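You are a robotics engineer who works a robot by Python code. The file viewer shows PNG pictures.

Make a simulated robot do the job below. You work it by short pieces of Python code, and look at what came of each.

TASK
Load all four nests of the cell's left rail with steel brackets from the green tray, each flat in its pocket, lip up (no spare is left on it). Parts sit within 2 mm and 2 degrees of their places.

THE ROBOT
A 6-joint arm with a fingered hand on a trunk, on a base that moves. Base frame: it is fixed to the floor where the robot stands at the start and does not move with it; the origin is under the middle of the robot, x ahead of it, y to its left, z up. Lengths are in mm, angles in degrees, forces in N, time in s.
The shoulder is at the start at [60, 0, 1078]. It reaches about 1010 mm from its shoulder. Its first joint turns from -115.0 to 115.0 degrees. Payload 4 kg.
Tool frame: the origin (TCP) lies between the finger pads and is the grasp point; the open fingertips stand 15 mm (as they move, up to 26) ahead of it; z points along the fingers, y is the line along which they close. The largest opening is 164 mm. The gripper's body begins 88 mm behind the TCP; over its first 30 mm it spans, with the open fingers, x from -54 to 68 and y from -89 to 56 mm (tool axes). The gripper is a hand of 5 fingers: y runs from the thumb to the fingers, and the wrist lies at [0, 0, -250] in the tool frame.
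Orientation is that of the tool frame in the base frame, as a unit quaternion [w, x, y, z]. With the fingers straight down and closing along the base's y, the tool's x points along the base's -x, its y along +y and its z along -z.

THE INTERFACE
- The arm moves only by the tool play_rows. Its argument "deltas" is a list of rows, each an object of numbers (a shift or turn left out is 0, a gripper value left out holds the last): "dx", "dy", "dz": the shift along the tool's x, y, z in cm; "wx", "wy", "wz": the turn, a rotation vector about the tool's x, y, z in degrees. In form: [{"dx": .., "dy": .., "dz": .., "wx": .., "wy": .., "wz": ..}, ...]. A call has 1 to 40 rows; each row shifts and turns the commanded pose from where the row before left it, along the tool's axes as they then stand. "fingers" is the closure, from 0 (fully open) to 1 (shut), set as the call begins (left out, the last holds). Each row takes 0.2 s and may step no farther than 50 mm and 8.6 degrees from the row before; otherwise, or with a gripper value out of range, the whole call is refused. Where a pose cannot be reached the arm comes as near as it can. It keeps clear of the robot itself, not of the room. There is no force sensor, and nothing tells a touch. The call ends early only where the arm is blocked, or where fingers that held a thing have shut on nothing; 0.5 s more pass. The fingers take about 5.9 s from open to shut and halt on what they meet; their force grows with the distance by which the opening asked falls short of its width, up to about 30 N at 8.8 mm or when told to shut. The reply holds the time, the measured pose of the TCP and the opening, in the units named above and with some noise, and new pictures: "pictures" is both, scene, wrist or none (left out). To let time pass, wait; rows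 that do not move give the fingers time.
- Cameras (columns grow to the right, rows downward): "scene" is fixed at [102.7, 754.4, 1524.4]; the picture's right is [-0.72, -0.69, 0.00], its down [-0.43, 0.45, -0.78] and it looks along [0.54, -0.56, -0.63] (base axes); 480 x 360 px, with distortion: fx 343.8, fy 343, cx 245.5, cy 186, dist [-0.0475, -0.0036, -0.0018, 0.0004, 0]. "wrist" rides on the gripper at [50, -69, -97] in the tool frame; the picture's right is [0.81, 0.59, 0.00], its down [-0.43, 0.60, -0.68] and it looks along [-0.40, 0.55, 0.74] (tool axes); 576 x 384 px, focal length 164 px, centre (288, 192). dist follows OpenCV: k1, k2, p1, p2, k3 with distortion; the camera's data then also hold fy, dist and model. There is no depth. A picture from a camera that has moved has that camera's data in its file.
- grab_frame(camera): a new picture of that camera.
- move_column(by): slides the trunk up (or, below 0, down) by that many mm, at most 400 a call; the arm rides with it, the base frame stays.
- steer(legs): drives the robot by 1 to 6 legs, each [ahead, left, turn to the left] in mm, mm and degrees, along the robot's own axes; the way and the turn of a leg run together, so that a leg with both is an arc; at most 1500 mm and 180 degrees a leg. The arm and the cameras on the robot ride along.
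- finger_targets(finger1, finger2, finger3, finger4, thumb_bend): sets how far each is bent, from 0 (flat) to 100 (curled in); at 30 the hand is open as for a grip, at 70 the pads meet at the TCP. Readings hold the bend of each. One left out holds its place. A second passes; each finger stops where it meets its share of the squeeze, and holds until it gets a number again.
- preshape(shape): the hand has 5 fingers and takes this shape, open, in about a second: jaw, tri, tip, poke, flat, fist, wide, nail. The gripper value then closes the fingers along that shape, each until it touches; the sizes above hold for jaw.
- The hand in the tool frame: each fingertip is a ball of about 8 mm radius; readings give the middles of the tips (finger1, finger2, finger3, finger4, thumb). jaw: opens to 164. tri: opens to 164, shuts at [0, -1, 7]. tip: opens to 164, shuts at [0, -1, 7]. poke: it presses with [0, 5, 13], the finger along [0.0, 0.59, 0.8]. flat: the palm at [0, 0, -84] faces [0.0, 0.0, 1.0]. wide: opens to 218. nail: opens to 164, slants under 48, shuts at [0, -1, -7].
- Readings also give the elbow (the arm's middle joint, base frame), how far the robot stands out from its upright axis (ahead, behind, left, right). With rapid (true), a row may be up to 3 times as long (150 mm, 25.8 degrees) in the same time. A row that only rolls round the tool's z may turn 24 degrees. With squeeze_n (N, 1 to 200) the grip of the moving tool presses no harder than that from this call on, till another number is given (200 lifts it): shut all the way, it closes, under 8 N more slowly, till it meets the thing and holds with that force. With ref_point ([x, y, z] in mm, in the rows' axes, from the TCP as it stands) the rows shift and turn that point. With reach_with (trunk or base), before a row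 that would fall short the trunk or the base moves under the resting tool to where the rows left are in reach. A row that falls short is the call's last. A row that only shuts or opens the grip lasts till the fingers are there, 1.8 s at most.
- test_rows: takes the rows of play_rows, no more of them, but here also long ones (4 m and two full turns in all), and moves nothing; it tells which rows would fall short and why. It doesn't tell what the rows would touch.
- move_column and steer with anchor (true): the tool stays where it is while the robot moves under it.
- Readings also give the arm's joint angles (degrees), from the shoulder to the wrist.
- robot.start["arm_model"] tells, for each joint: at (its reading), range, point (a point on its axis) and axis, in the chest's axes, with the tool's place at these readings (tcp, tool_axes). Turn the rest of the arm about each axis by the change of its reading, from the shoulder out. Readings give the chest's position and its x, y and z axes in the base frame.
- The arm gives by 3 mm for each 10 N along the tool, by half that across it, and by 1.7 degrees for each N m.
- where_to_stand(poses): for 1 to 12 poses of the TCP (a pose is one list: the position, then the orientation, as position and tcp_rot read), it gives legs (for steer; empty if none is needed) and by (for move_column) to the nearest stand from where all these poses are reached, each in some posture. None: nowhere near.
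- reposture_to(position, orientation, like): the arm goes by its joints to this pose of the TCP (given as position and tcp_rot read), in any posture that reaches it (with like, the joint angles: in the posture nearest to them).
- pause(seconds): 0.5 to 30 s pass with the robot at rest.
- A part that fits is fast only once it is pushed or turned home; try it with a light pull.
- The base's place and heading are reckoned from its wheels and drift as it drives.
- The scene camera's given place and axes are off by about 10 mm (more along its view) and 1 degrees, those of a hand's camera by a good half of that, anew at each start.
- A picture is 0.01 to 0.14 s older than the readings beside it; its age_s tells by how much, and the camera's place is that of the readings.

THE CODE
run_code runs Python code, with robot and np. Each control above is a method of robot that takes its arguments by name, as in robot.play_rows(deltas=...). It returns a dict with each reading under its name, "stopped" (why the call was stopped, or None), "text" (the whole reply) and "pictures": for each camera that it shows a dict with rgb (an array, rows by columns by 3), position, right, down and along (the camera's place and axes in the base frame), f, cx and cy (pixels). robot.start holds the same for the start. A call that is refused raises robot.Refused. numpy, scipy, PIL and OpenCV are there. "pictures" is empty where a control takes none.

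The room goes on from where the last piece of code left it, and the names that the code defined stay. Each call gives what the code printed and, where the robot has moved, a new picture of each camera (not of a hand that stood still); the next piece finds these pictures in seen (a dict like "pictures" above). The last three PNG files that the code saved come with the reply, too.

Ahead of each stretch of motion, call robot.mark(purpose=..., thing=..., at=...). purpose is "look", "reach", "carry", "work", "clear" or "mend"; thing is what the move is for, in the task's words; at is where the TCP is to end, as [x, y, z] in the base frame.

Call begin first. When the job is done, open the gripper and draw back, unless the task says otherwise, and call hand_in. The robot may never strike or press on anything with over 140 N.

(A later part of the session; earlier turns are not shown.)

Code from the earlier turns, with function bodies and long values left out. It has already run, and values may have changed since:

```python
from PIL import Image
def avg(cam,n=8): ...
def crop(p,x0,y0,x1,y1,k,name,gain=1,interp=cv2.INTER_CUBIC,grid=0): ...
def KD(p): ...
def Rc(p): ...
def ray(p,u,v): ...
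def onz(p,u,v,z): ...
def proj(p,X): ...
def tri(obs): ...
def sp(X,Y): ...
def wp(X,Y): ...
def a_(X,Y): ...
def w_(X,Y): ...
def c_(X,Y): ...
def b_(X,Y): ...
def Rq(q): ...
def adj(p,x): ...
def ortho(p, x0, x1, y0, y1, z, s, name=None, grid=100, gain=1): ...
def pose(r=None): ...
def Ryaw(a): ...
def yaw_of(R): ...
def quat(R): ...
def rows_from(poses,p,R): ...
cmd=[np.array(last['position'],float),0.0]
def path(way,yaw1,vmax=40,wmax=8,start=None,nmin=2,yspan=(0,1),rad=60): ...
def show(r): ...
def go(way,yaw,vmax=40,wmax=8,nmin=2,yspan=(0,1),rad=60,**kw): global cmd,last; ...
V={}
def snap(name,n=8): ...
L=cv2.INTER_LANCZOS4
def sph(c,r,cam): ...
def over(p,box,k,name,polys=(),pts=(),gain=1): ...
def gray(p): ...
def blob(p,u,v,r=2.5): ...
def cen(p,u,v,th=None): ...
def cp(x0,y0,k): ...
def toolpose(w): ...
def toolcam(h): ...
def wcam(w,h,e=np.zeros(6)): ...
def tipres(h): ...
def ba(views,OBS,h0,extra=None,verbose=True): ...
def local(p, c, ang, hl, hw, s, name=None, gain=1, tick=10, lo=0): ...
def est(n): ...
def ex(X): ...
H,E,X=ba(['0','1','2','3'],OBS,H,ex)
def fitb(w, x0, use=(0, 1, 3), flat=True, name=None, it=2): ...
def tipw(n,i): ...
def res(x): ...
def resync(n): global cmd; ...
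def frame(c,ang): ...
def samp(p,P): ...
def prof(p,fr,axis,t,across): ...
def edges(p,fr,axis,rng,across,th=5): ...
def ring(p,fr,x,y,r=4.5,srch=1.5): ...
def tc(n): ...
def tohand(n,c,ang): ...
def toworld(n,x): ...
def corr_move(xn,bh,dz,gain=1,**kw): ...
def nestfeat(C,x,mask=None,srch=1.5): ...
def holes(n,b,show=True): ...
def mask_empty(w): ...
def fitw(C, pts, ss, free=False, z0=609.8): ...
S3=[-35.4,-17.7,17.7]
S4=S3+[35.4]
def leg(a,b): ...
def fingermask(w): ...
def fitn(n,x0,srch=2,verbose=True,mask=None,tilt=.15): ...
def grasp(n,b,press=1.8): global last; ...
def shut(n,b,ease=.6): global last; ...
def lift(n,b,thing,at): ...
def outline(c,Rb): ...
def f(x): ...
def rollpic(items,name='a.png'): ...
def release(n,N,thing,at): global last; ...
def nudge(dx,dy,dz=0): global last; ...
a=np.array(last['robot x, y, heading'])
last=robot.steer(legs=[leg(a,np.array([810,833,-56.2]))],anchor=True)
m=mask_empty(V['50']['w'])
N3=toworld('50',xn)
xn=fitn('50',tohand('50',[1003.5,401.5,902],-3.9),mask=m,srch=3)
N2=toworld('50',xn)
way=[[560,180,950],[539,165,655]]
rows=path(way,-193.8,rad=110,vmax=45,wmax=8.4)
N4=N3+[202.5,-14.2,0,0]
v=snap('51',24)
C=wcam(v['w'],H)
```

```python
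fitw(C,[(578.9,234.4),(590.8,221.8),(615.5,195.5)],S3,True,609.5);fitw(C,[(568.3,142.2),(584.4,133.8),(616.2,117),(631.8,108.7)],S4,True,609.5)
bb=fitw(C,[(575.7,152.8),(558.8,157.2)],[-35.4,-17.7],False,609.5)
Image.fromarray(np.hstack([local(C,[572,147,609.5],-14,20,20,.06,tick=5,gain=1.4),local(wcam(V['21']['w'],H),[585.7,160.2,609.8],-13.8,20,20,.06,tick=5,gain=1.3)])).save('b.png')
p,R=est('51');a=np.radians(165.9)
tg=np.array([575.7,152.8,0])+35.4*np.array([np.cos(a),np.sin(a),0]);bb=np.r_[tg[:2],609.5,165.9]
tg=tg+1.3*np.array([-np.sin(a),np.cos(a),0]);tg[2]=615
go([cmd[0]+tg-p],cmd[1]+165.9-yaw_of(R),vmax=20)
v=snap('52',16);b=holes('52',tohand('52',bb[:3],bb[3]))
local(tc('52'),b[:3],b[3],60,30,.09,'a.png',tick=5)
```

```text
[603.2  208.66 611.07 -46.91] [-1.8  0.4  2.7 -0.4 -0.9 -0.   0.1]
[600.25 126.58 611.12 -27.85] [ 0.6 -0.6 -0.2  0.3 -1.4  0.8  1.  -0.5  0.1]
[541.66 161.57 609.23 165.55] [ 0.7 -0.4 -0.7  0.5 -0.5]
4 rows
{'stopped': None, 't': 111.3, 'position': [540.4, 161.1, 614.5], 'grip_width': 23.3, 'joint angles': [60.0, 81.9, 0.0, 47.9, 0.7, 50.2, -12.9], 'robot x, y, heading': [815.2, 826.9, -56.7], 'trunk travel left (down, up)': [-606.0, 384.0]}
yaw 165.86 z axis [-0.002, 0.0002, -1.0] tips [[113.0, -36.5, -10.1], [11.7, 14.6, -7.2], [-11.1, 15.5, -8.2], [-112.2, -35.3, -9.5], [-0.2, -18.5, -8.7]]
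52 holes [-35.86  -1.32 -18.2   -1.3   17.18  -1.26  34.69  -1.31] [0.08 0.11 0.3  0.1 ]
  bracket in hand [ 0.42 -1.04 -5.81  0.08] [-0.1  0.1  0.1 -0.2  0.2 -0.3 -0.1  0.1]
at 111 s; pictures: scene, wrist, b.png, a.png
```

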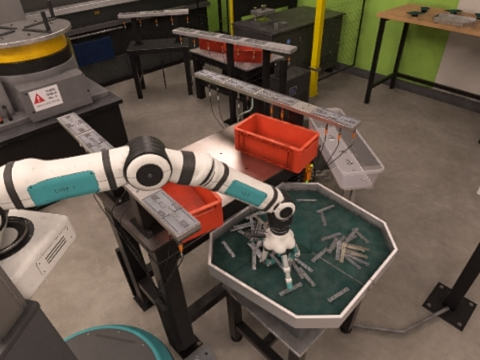

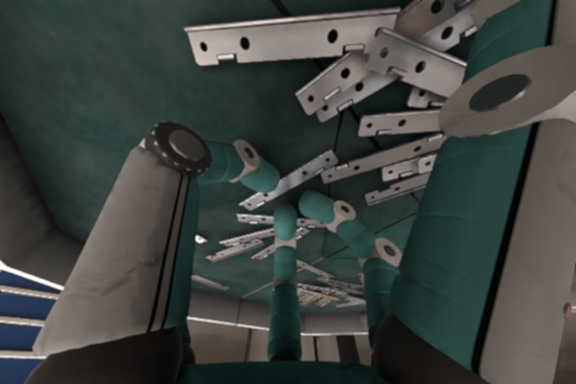

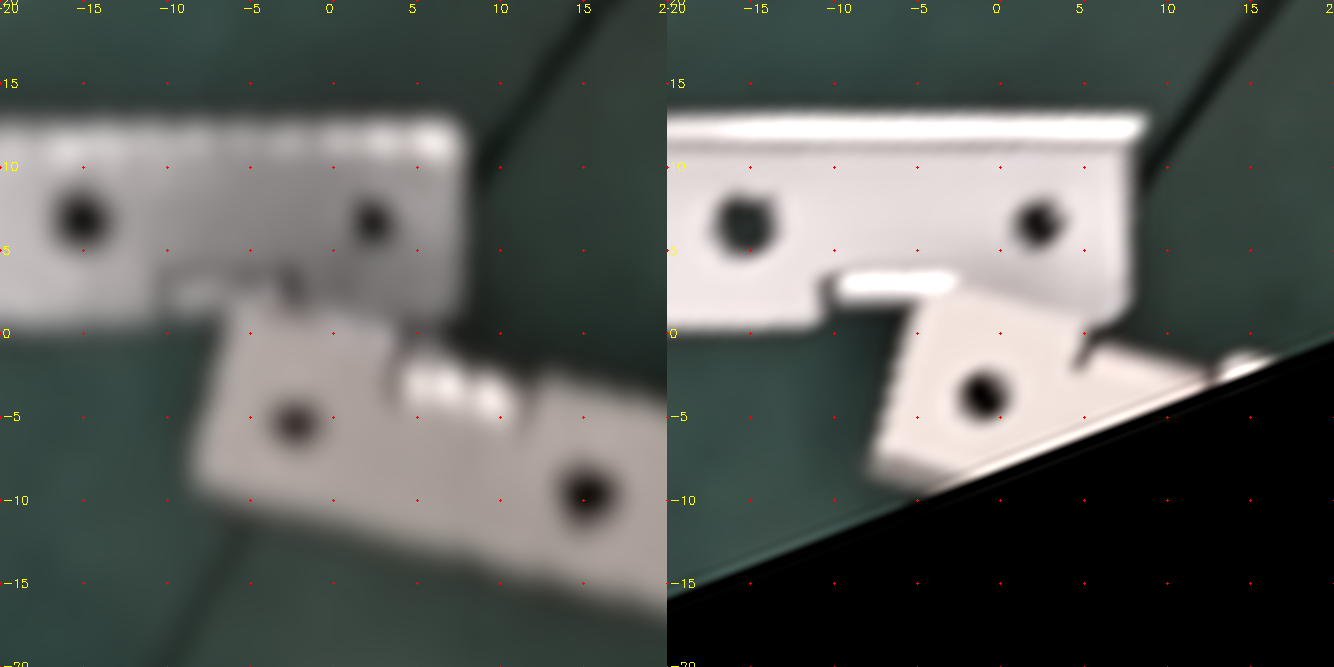

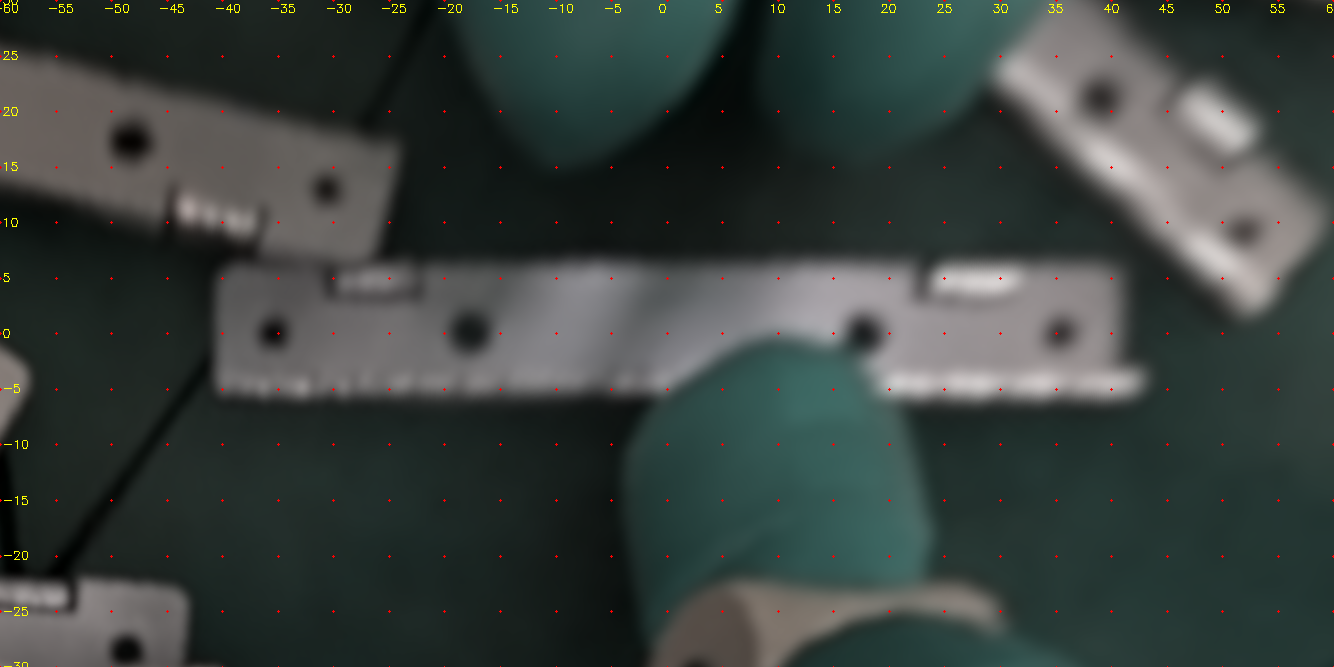

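```python
corr_move(b,[0,-1.6,0,b[3]],b[2]-1.55-2.4,vmax=5,pictures='none')
snap('53a',10);b=holes('53a',[0,-1.4,1.2,b[3]])
ok=False
if b[2]>1.2: b,ok=shut('53',b,ease=.7)
if ok:
    robot.mark(purpose='carry',thing='fourth steel bracket to the fourth nest of the left rail',at=[float(N4[0]),float(N4[1])+1.5,906])
    side=Ryaw(cmd[1])@[0,-5,0]
    go([cmd[0]+side+[0,0,2.5],cmd[0]+side*1.3+[0,0,36]],cmd[1],vmax=8,rad=3)
    v=snap('54',16);b=holes('54',b+[0,0,-.5,0]);print(last['bend'])
    rollpic([('42',[.35,-1.46,.49,.19]),('54',b)])
```

```text
move [-0.55 -0.44 -9.76] 0.0
2 rows
{'stopped': None, 't': 112.2, 'position': [540.2, 160.0, 606.8], 'grip_width': 23.5, 'joint angles': [60.1, 83.3, 0.0, 46.5, 0.9, 50.3, -13.2], 'robot x, y, heading': [815.3, 826.9, -56.7], 'trunk travel left (down, up)': [-606.0, 384.0]}
yaw 165.86 z axis [-0.0007, -0.006, -1.0] tips [[113.8, -36.2, -12.1], [11.7, 14.6, -7.2], [-11.1, 15.5, -8.2], [-112.2, -35.3, -9.5], [-0.2, -18.5, -8.7]]
53a holes [-35.66   0.23 -17.95   0.2   17.58   0.15  35.31   0.12] [0.08 0.09 0.07 0.07]
  bracket in hand [-0.3  -1.38  1.41 -0.01] [ 0.2 -0.1 -0.2  0.1  0.1 -0.1  0.  -0. ]
{'stopped': None, 't': 113.9, 'position': [538.8, 161.4, 610.1], 'grip_width': 9.4, 'joint angles': [60.2, 83.6, 0.0, 45.4, 1.0, 51.4, -13.5], 'robot x, y, heading': [815.2, 826.9, -56.7], 'trunk travel left (down, up)': [-606.0, 384.0]}
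yaw 165.99 z axis [0.0042, 0.0015, -1.0] tips [[110.1, -37.2, -9.4], [6.8, 11.2, -7.0], [-7.6, 11.3, -6.4], [-107.0, -35.3, -6.4], [-0.7, -12.7, -6.8]]
53b holes [-35.78  -0.85 -18.47  -0.87  16.58  -0.51  33.89  -0.36] [0.1  0.14 0.31 0.14]
  bracket in hand [-0.53 -1.48 -0.    0.39] [ 0.1 -0.5 -0.2  1.5  0.3 -0.2 -0.  -0.3]
at 114 s; pictures: scene, wrist
```

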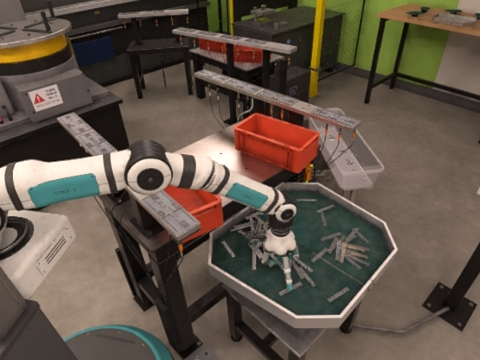

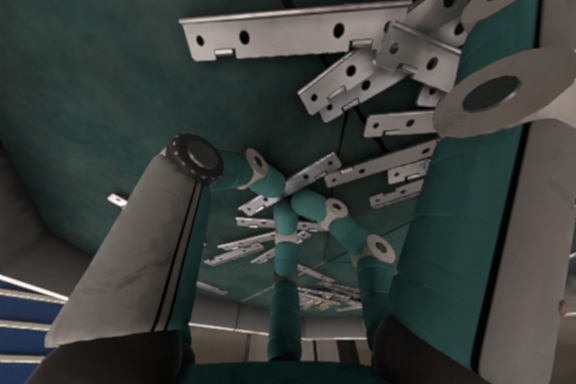

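```python
print(robot.test_rows(deltas=[{}])['text'])
v=snap('53c',20);b=holes('53c',b)
print(est('53a')[0],est('53b')[0],est('53c')[0])
rollpic([('42',[.35,-1.46,.49,.19]),('53a',[-.3,-1.38,1.41,0]),('53c',b)])
ims=[]
for n in('42','53c'):
    crop(V[n]['w'],235,140,345,245,7,'b.png',gain=1.5,interp=L);ims.append(np.array(Image.open('b.png')))
Image.fromarray(np.hstack(ims)).save('b.png')
for n in('52','53a','53c'):
    Cw=wcam(V[n]['w'],H);x=fitw(Cw,[(578.9,234.2),(590.8,221.7),(615.3,195.7)],S3,True,611);print(n,tohand(n,x[:3],x[3]))
```

```text
every row is in reach
fingertips at the last pose, as now bent (base frame): [[656.0, 170.0, 614.0], [544.0, 149.0, 612.0], [530.0, 152.0, 612.0], [444.0, 222.0, 610.0], [543.0, 174.0, 612.0]]
53c holes [-35.38   0.02 -17.79  -0.12  17.83  -0.    35.42   0.03] [0.1  0.14 0.31 0.14]
  bracket in hand [-0.53 -1.48 -0.    0.4 ] [ 0.1 -0.5 -0.2  1.5  0.4 -0.2 -0.  -0.3]
[540.27 159.58 606.34] [538.5  159.57 609.54] [538.5  159.57 609.54]
[603.83 209.71 611.4  -46.89] [-3.3  0.6  5.  -0.3 -1.6 -0.3  0. ]
52 [ -47.92  -62.05   -3.6  -212.73]
[602.74 208.13 609.86 -46.91] [-3.9  0.9  5.8 -0.5 -1.9 -0.4 -0.1]
53a [ -48.72  -62.33    3.82 -212.77]
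[601.87 208.37 611.02 -47.06] [-3.7  0.8  5.5 -0.5 -1.8 -0.3  0. ]
53c [ -49.69  -62.67    1.14 -213.07]
at 114 s; pictures: scene, wrist, a.png, b.png
```

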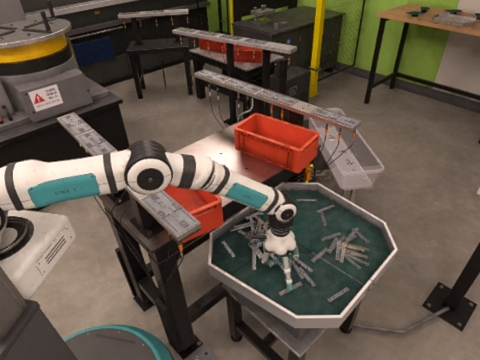

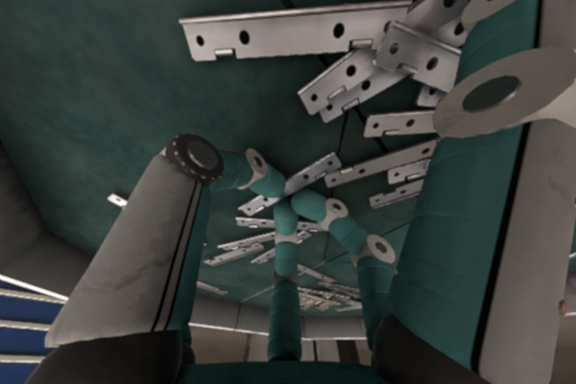

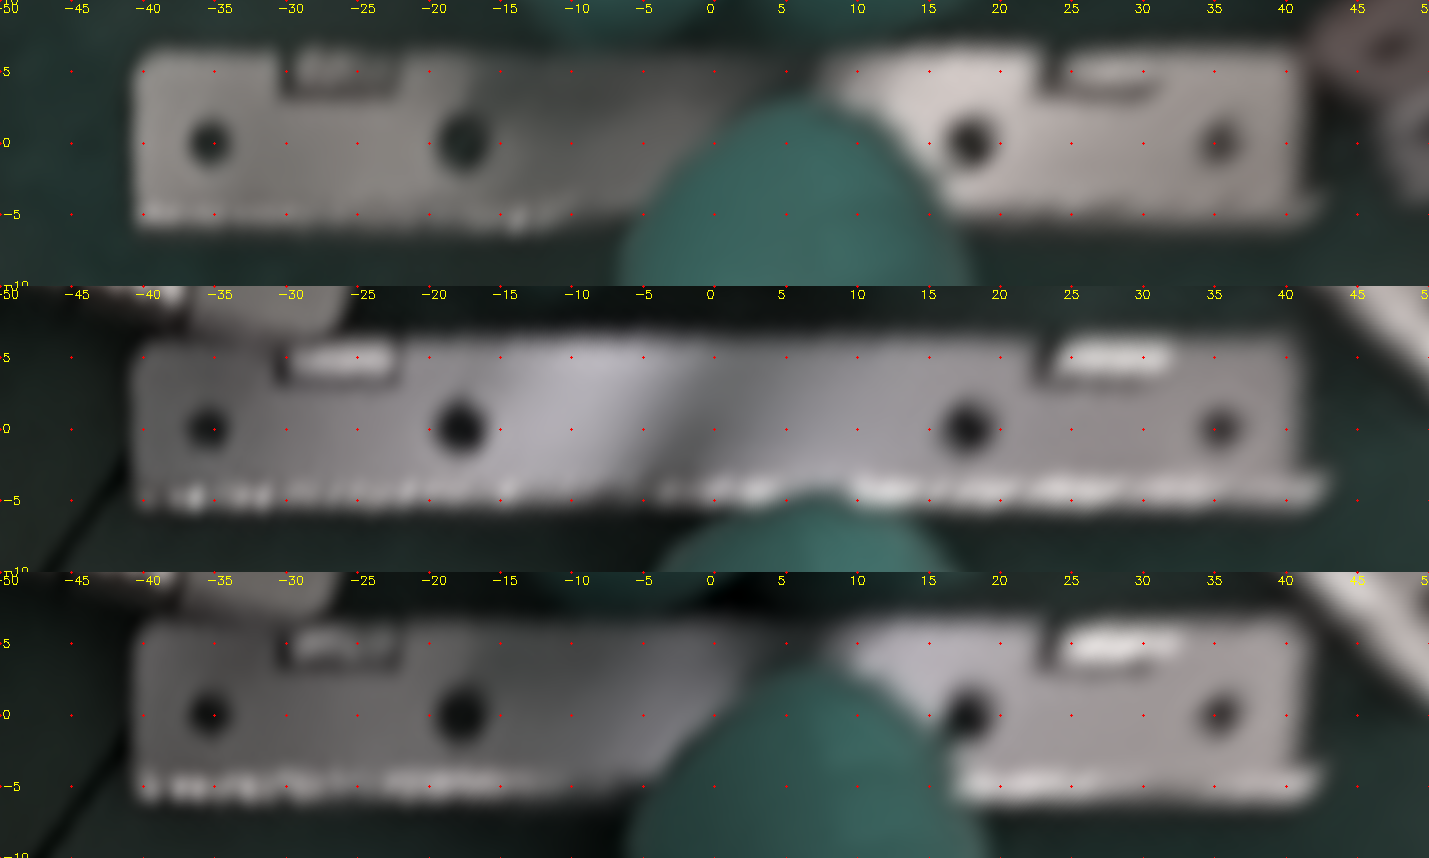

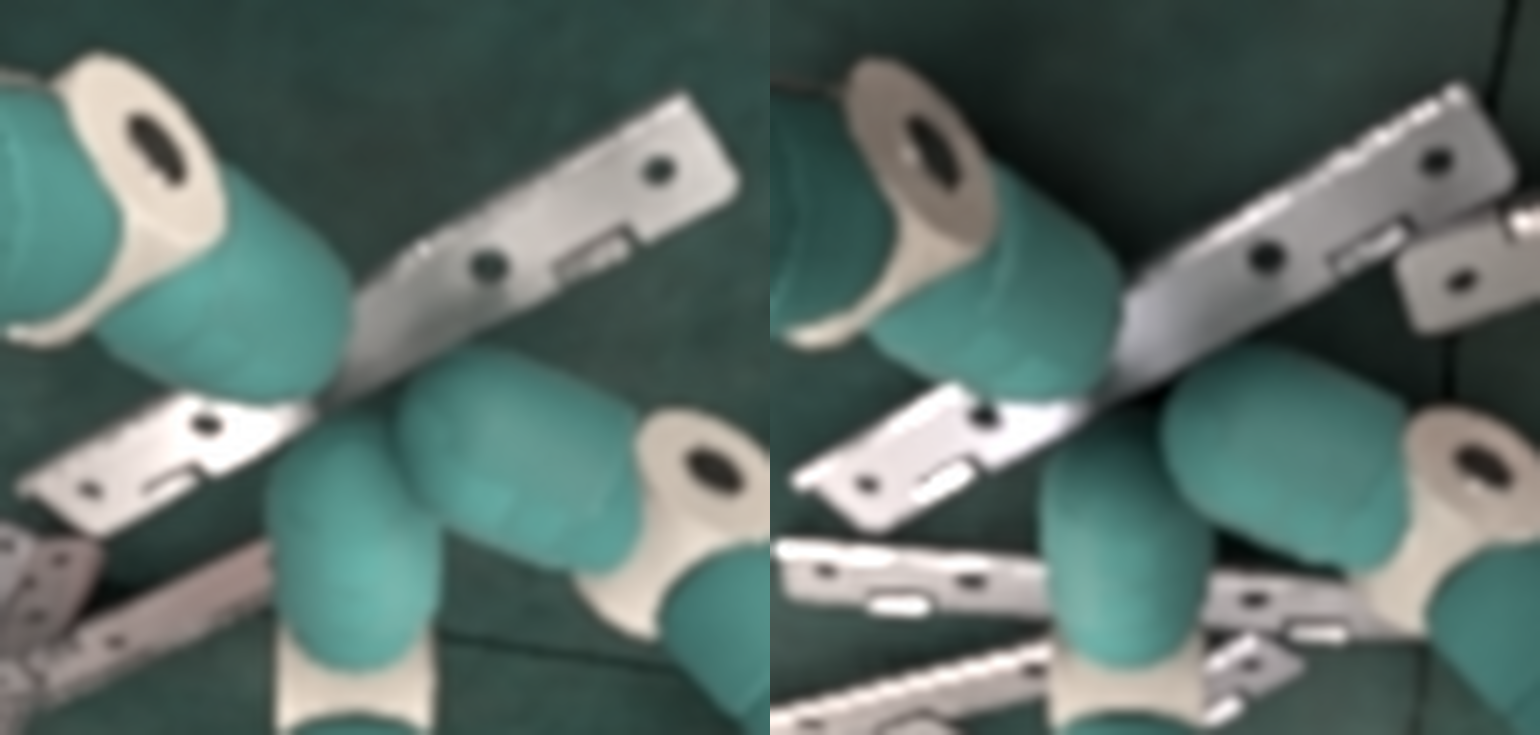

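```python
robot.mark(purpose='carry',thing='fourth steel bracket to the fourth nest of the left rail',at=[float(N4[0]),float(N4[1])+1.5,906])
side=Ryaw(cmd[1])@[0,-5,0]
go([cmd[0]+side+[0,0,5],cmd[0]+side*1.4+[0,0,36]],cmd[1],vmax=8,rad=3)
v=snap('54',16);b=holes('54',b);print(last['bend'])
fitb(v['w'],[-b[0],b[1],-b[2],-b[3],0],use=(0,1,3),flat=False)
rollpic([('42',[.35,-1.46,.49,.19]),('54',b)])
crop(v['w'],235,140,345,245,9,'b.png',gain=1.5,interp=L)
```

```text
9 rows
{'stopped': None, 't': 116.1, 'position': [541.4, 166.9, 641.6], 'grip_width': 9.4, 'joint angles': [60.2, 76.8, 0.0, 53.9, 0.7, 49.3, -13.1], 'robot x, y, heading': [815.2, 826.9, -56.7], 'trunk travel left (down, up)': [-606.0, 384.0]}
yaw 165.86 z axis [-0.0025, -0.0037, -1.0] tips [[93.8, -30.6, 2.8], [6.8, 11.2, -7.0], [-6.1, 11.8, -7.8], [-102.5, -32.4, -2.4], [-0.7, -12.7, -6.8]]
54 holes [-35.14   0.06 -17.93  -0.5   18.91   0.78  35.57  -0.46] [0.21 0.2  0.45 0.12]
  bracket in hand [-0.34 -1.66 -0.05 -0.  ] [ 0.6 -0.7 -1.2  4.6  0.1 -2.7  0.2 -0.2]
[23.0, 73.0, 73.0, 15.0, 62.0]
bracket in tool [-0.01 -0.74  1.63  1.18  1.87] res [-0.09 -0.19  0.13  0.27 -0.04 -0.08] uv [329.48 162.75 305.39 175.7  247.92 208.47]
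at 116 s; pictures: scene, wrist, a.png, b.png
```

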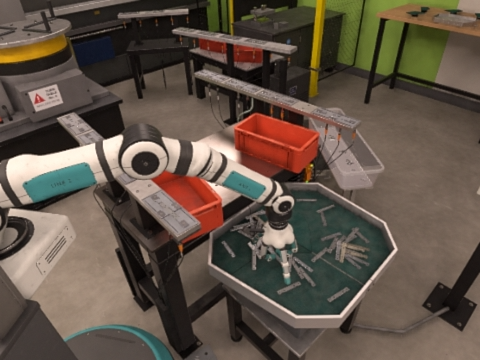

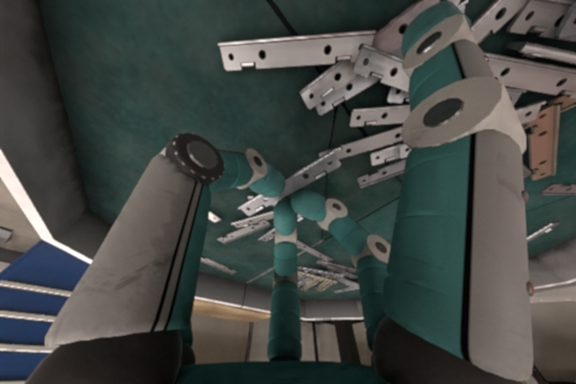

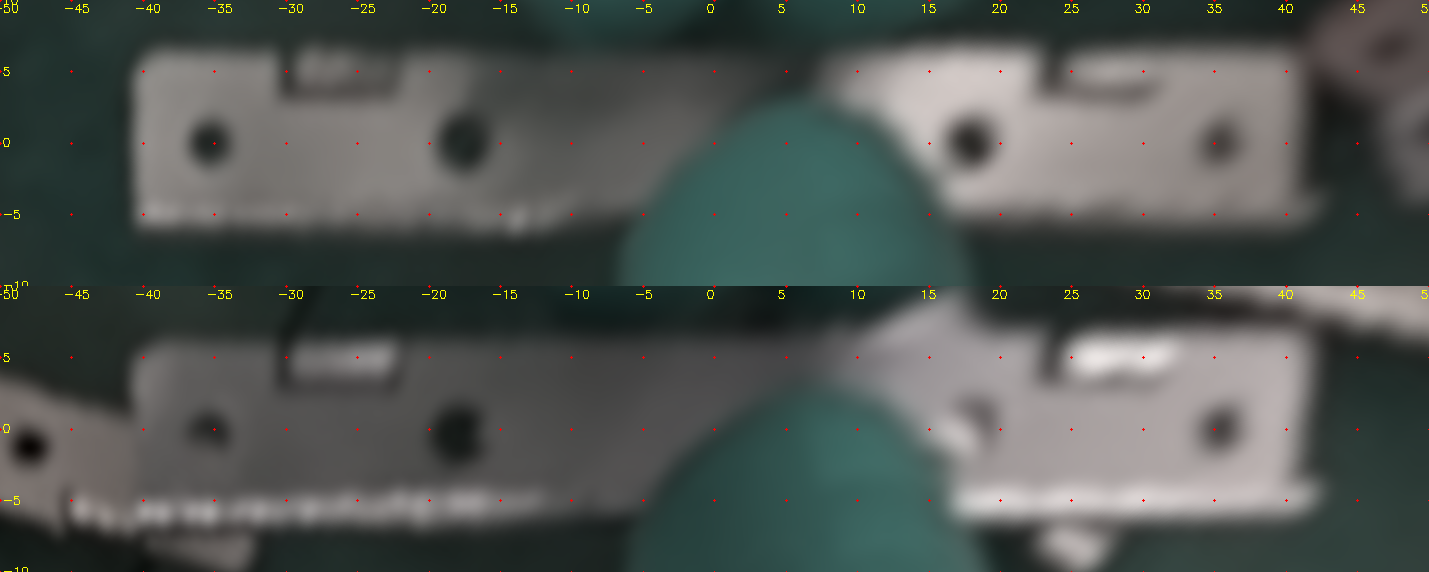

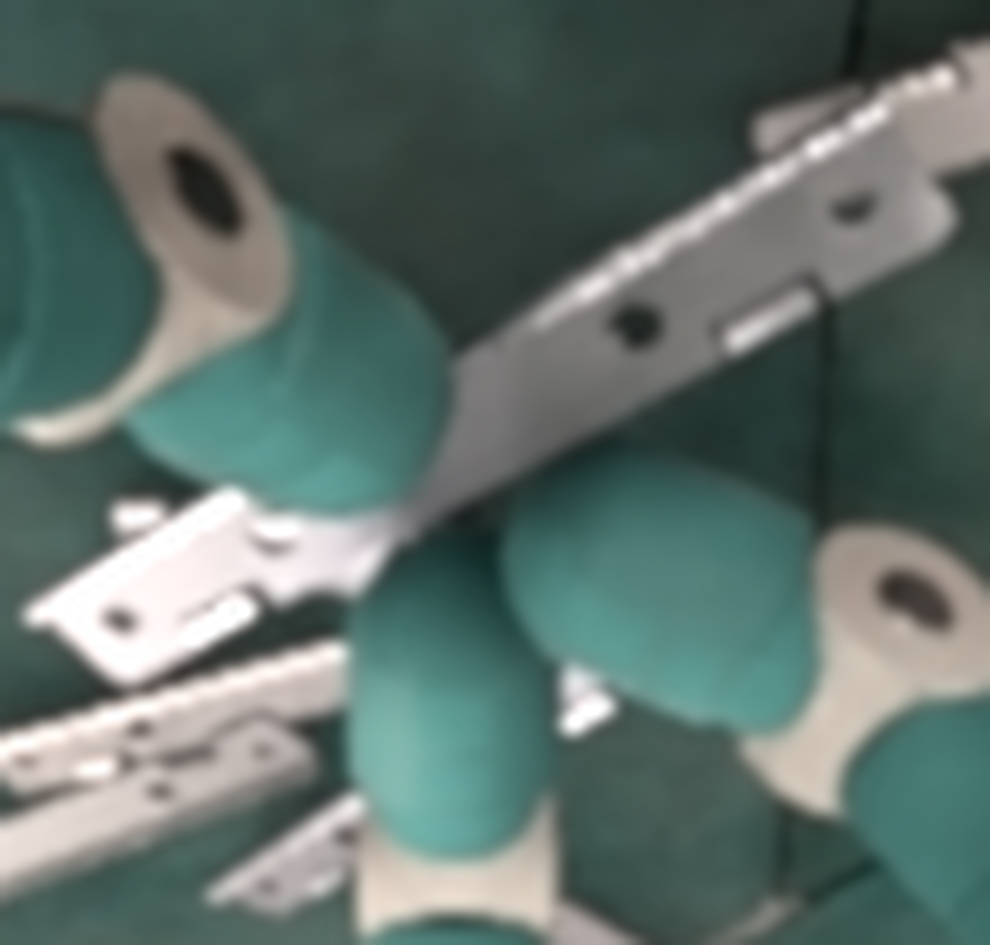

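```python
last=robot.finger_targets(finger1=0,finger4=0)
go([[545,165,880],[600,170,945]],-85,rad=70,vmax=40,wmax=8.5,pictures='none')
v=snap('55',20);b2_=holes('55',b)
rollpic([('54',b),('55',b)])
way=[[1330,355,962],[N4[0]-2,N4[1]+1.5,930]]
rows=path(way,-4.2,rad=110,vmax=47,wmax=8.5,yspan=(0,.85));print(len(rows),robot.test_rows(deltas=rows)['text'])
```

```text
17 rows
{'stopped': None, 't': 120.9, 'position': [599.1, 169.1, 944.3], 'grip_width': 86.4, 'joint angles': [55.9, 43.5, 0.0, 68.7, 0.5, 67.9, -117.7], 'robot x, y, heading': [815.2, 826.9, -56.7], 'trunk travel left (down, up)': [-606.0, 384.0]}
yaw -84.97 z axis [-0.0028, -0.0001, -1.0] tips [[99.4, -33.4, -1.5], [6.8, 11.2, -7.0], [-7.4, 11.5, -7.1], [-97.9, -32.0, 1.3], [-0.7, -12.7, -6.8]]
55 holes [-35.39   0.11 -17.98  -0.17  17.04  -0.75  34.09  -1.06] [0.08 0.14 0.22 0.1 ]
  bracket in hand [-0.12 -1.04 -1.67 -0.96] [-0.1  0.1  0.2 -0.2  0.9 -0.5 -0.2  0.2]
22 every row is in reach
fingertips at the last pose, as now bent (base frame): [[1307.0, 347.0, 931.0], [1402.0, 384.0, 937.0], [1417.0, 383.0, 937.0], [1504.0, 333.0, 929.0], [1407.0, 359.0, 937.0]]
at 121 s; pictures: scene, wrist, a.png
```

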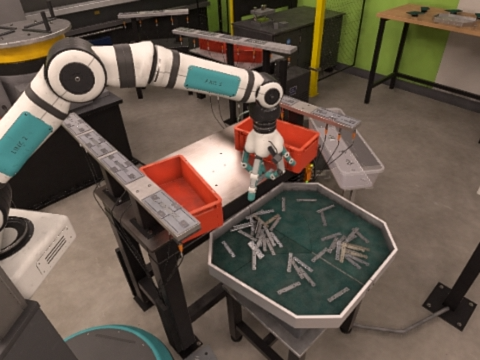

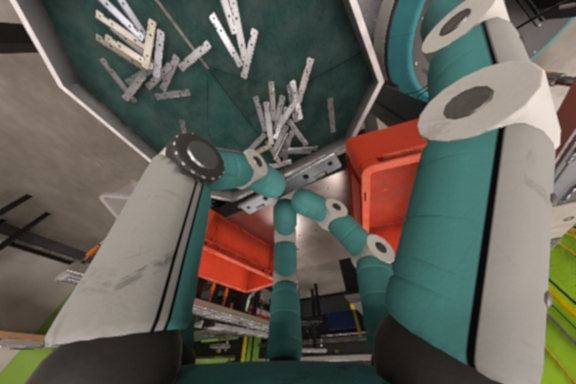

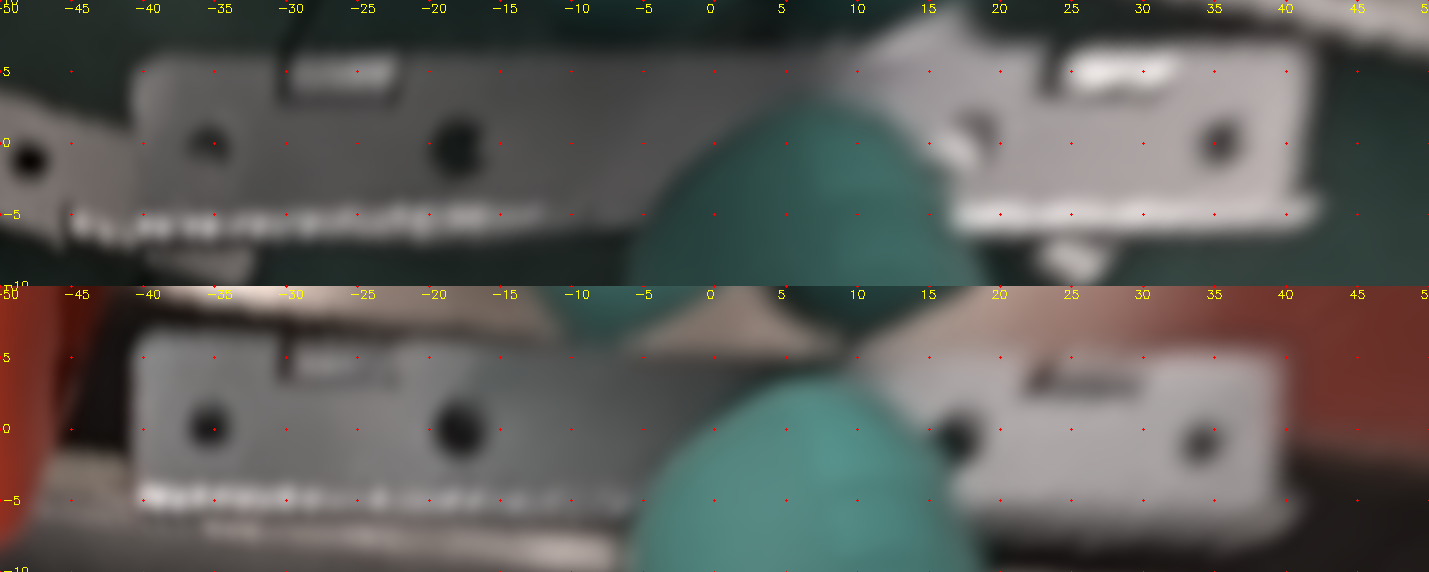

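```python
last=robot.pause(seconds=2);print(last['fingertips'])
v=snap('56',20);holes('55',b);holes('56',b)
fitb(v['w'],[.2,-1.5,.8,0,0],use=(0,1,3),flat=False)
rollpic([('55',b),('56',b)])
ims=[]
for n in('45','56'):
    crop(V[n]['w'],235,140,345,245,7,'b.png',gain=1.5,interp=L);ims.append(np.array(Image.open('b.png')))
Image.fromarray(np.hstack(ims)).save('b.png')
```

```text
[[99.4, -33.4, -1.5], [6.8, 11.2, -7.0], [-7.4, 11.5, -7.1], [-97.9, -32.0, 1.3], [-0.7, -12.7, -6.8]]
55 holes [-35.39   0.11 -17.98  -0.17  17.04  -0.75  34.09  -1.06] [0.08 0.14 0.22 0.1 ]
  bracket in hand [-0.12 -1.04 -1.67 -0.96] [-0.1  0.1  0.2 -0.2  0.9 -0.5 -0.2  0.2]
56 holes [-35.39   0.11 -17.98  -0.17  17.04  -0.75  34.08  -1.05] [0.08 0.15 0.22 0.1 ]
  bracket in hand [-0.12 -1.03 -1.68 -0.95] [-0.1  0.1  0.2 -0.2  1.  -0.6 -0.2  0.2]
bracket in tool [ 0.23 -1.43  1.05  0.45 -0.78] res [ 0.01  0.03 -0.01 -0.04  0.    0.01] uv [329.61 162.95 305.3  176.19 248.09 207.11]
at 123 s; pictures: scene, wrist, a.png, b.png
```

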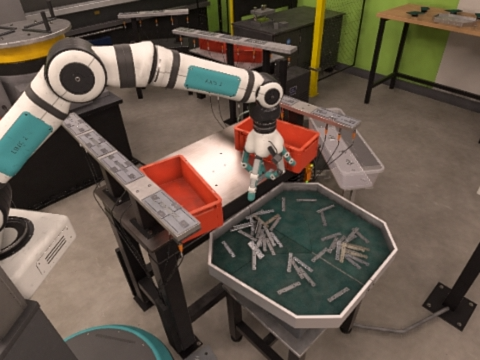

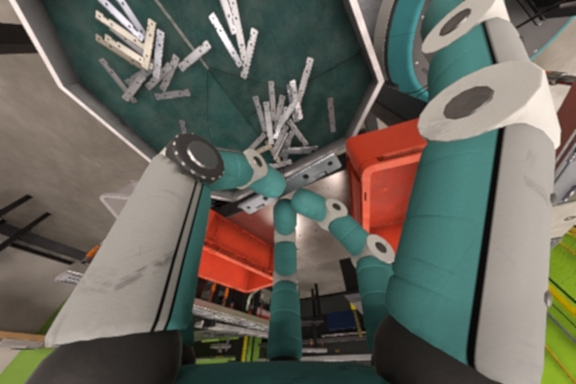

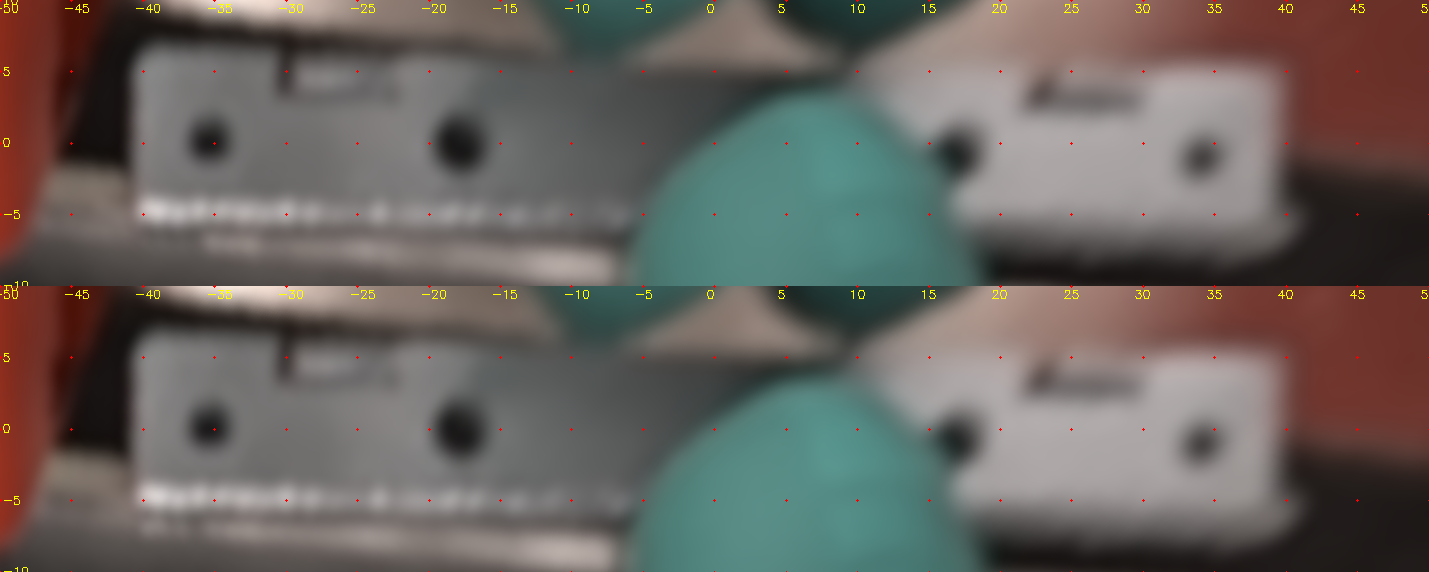

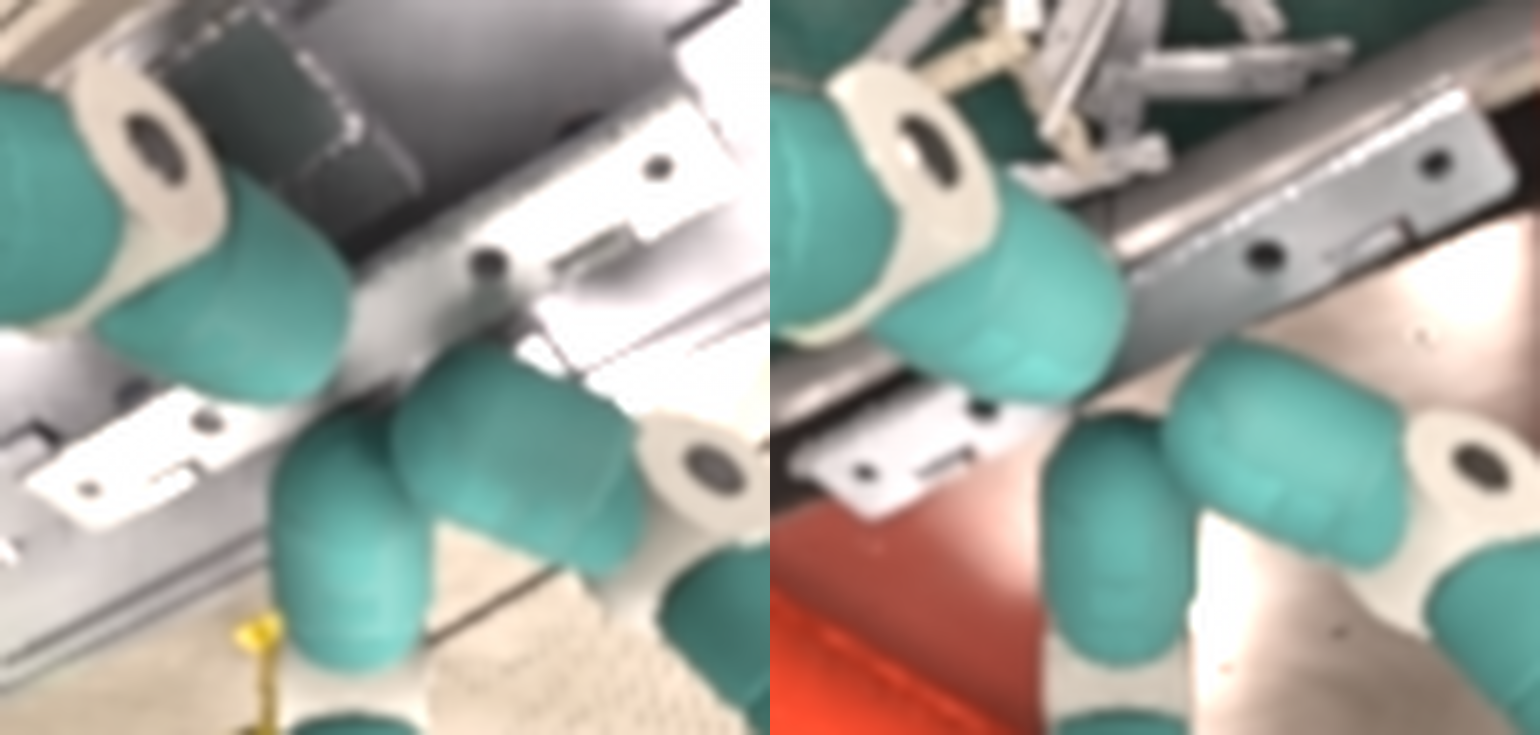

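```python
go(way,-4.2,rad=110,vmax=42,wmax=8,yspan=(0,.9))
v=snap('57',24)
C=wcam(v['w'],H);local(C,[N4[0],N4[1],902],-4.0,110,50,.15,'a.png',tick=10);print(N4)
rollpic([('56',b),('57',b)],'b.png')
```

```text
24 rows
{'stopped': None, 't': 128.0, 'position': [1411.2, 373.7, 929.8], 'grip_width': 86.4, 'joint angles': [-20.2, 49.0, 0.0, 60.1, 0.4, 70.3, -122.3], 'robot x, y, heading': [815.2, 826.9, -56.7], 'trunk travel left (down, up)': [-606.0, 384.0]}
yaw -4.36 z axis [-0.0021, -0.0019, -1.0] tips [[99.4, -33.4, -1.5], [6.8, 11.2, -7.0], [-7.4, 11.5, -7.1], [-97.9, -32.0, 1.3], [-0.7, -12.7, -6.8]]
[1409.73  370.99  901.86   -4.07]
at 128 s; pictures: scene, wrist, a.png, b.png
```

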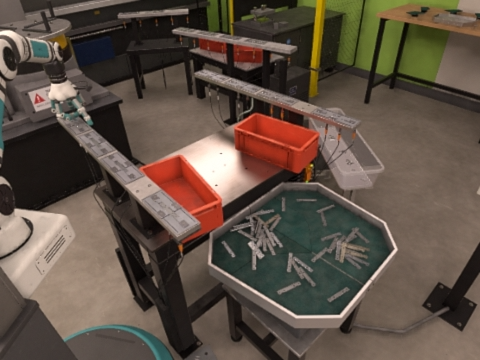

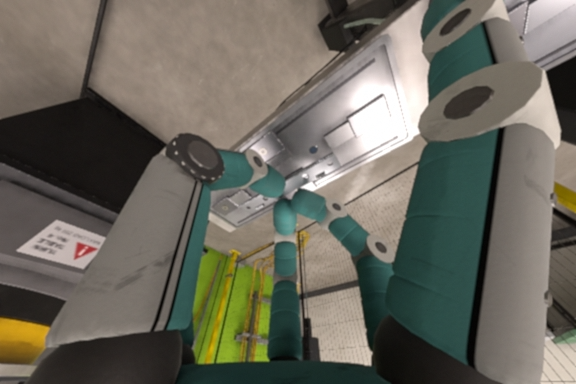

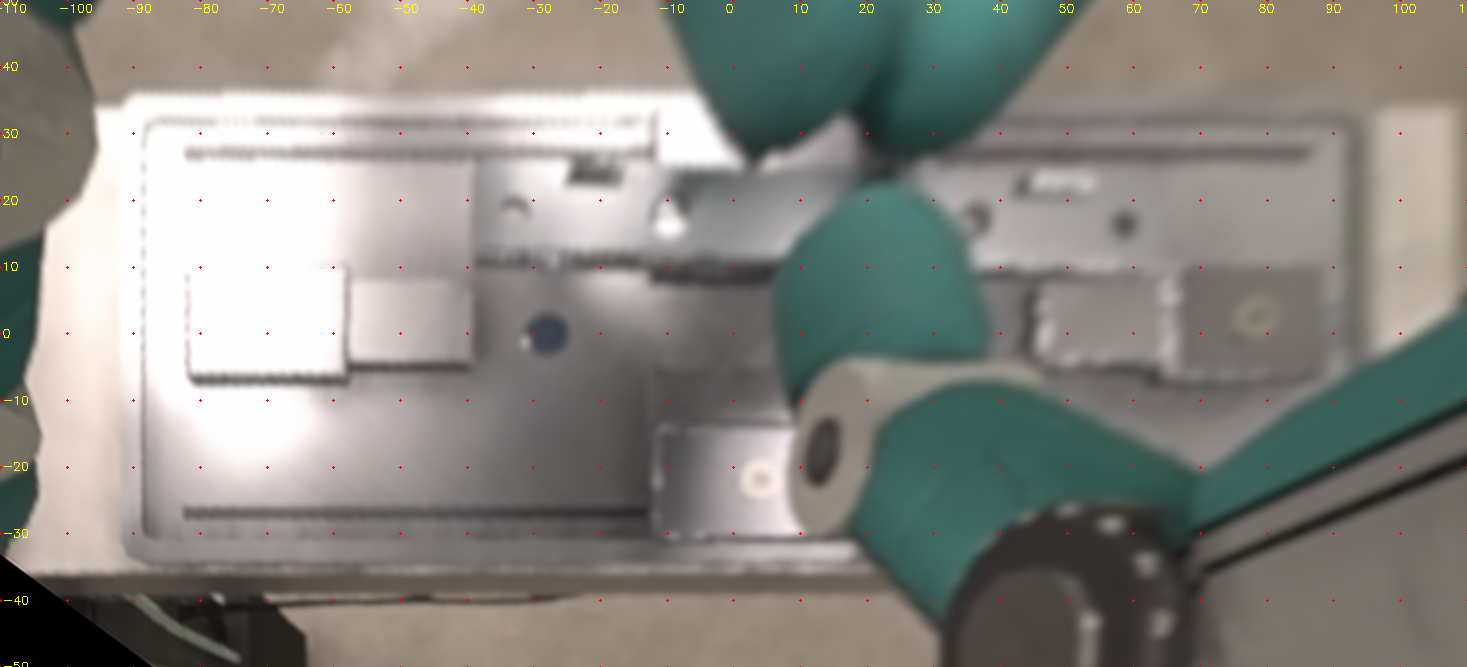

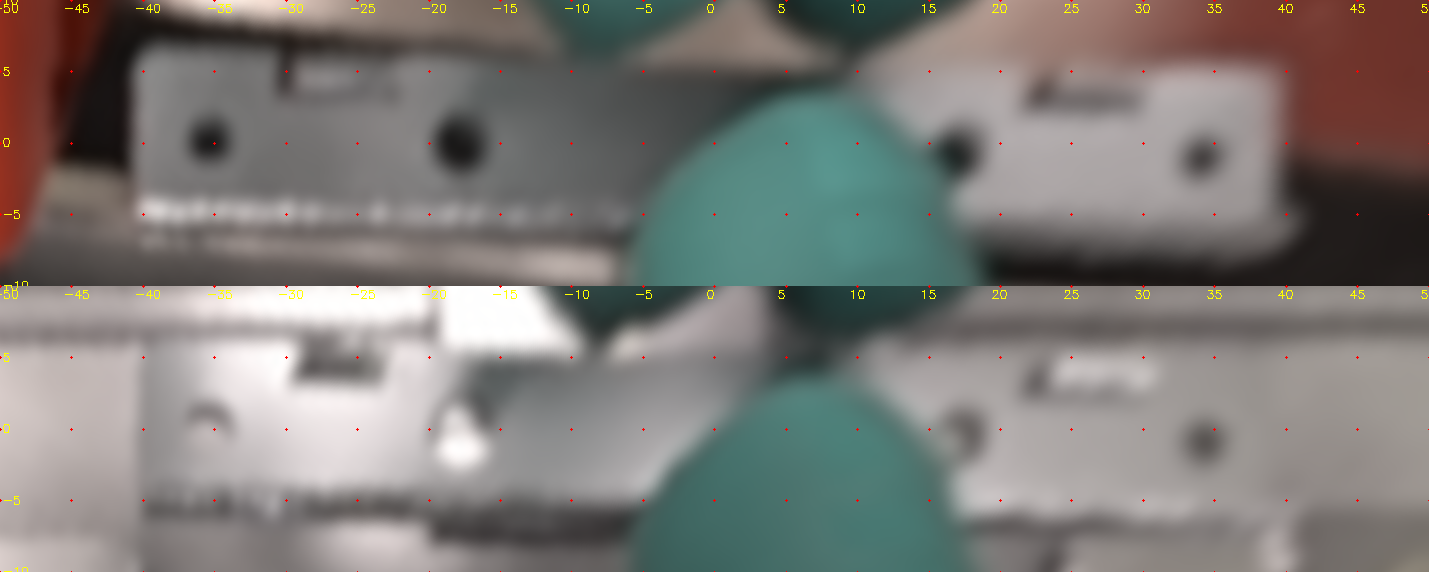

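```python
xn=fitn('57',tohand('57',[1411.8,371,902],-3.95));N4=toworld('57',xn);print(N4)
bh=np.array([-.33,-1.62,-.7,-.15])
assert abs(xn[2]+28)<4
corr_move(xn,bh,xn[2]+12,vmax=7)
v=snap('58',24)
xn=fitn('58',tohand('58',N4[:3],N4[3]));holes('58',[-.34,-1.66,-.05,0])
local(tc('58'),xn[:3],xn[3],110,45,.15,'a.png',tick=10)
local(tc('58'),bh[:3],bh[3],55,14,.08,'b.png',tick=5)
```

```text
57 nest in hand [  2.73  -0.86 -27.44   0.3    0.06  -0.07] t0 [ 0.06 -0.09] sd [0.13 0.1  0.17 0.09] Dgggggggggeeee 
 res 0.0 0.4 0.3 -0.4 -0.5 -0.2 0.1 1.1 0.3 -1.2 0.1 -0.3 -0.3 0.9 -0.3 0.0 0.1
[1411.78  370.85  902.11   -3.96]
move [  3.11   0.54 -15.44] 0.44906117168008775
4 rows
{'stopped': None, 't': 129.2, 'position': [1413.3, 371.9, 914.1], 'grip_width': 86.4, 'joint angles': [-20.3, 50.3, 0.0, 60.1, 0.4, 69.0, -122.7], 'robot x, y, heading': [815.2, 826.9, -56.7], 'trunk travel left (down, up)': [-606.0, 384.0]}
yaw -3.78 z axis [-0.004, 0.0001, -1.0] tips [[99.4, -33.4, -1.5], [6.8, 11.2, -7.0], [-7.4, 11.5, -7.1], [-97.9, -32.0, 1.3], [-0.7, -12.7, -6.8]]
58 nest in hand [  0.46  -0.99 -11.35  -0.21  -0.02  -0.12] t0 [ 0.   -0.09] sd [0.14 0.11 0.15 0.09] Dgggggggggggggeeee 
 res -0.0 2.0 0.7 0.3 -0.7 -0.5 -0.5 0.3 0.8 -1.7 -0.6 0.6 -0.3 -0.1 0.4 -0.1 -0.5 1.0 -0.2 -0.1 -0.2
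58 holes [-35.23   0.3  -17.99  -0.17  17.52  -0.44  34.05  -1.04] [0.15 0.24 0.36 0.09]
  bracket in hand [ 0.06 -0.78 -1.93 -1.09] [-0.1 -0.3  0.   1.   1.2 -1.5 -0.1  0. ]
at 129 s; pictures: scene, wrist, a.png, b.png
```

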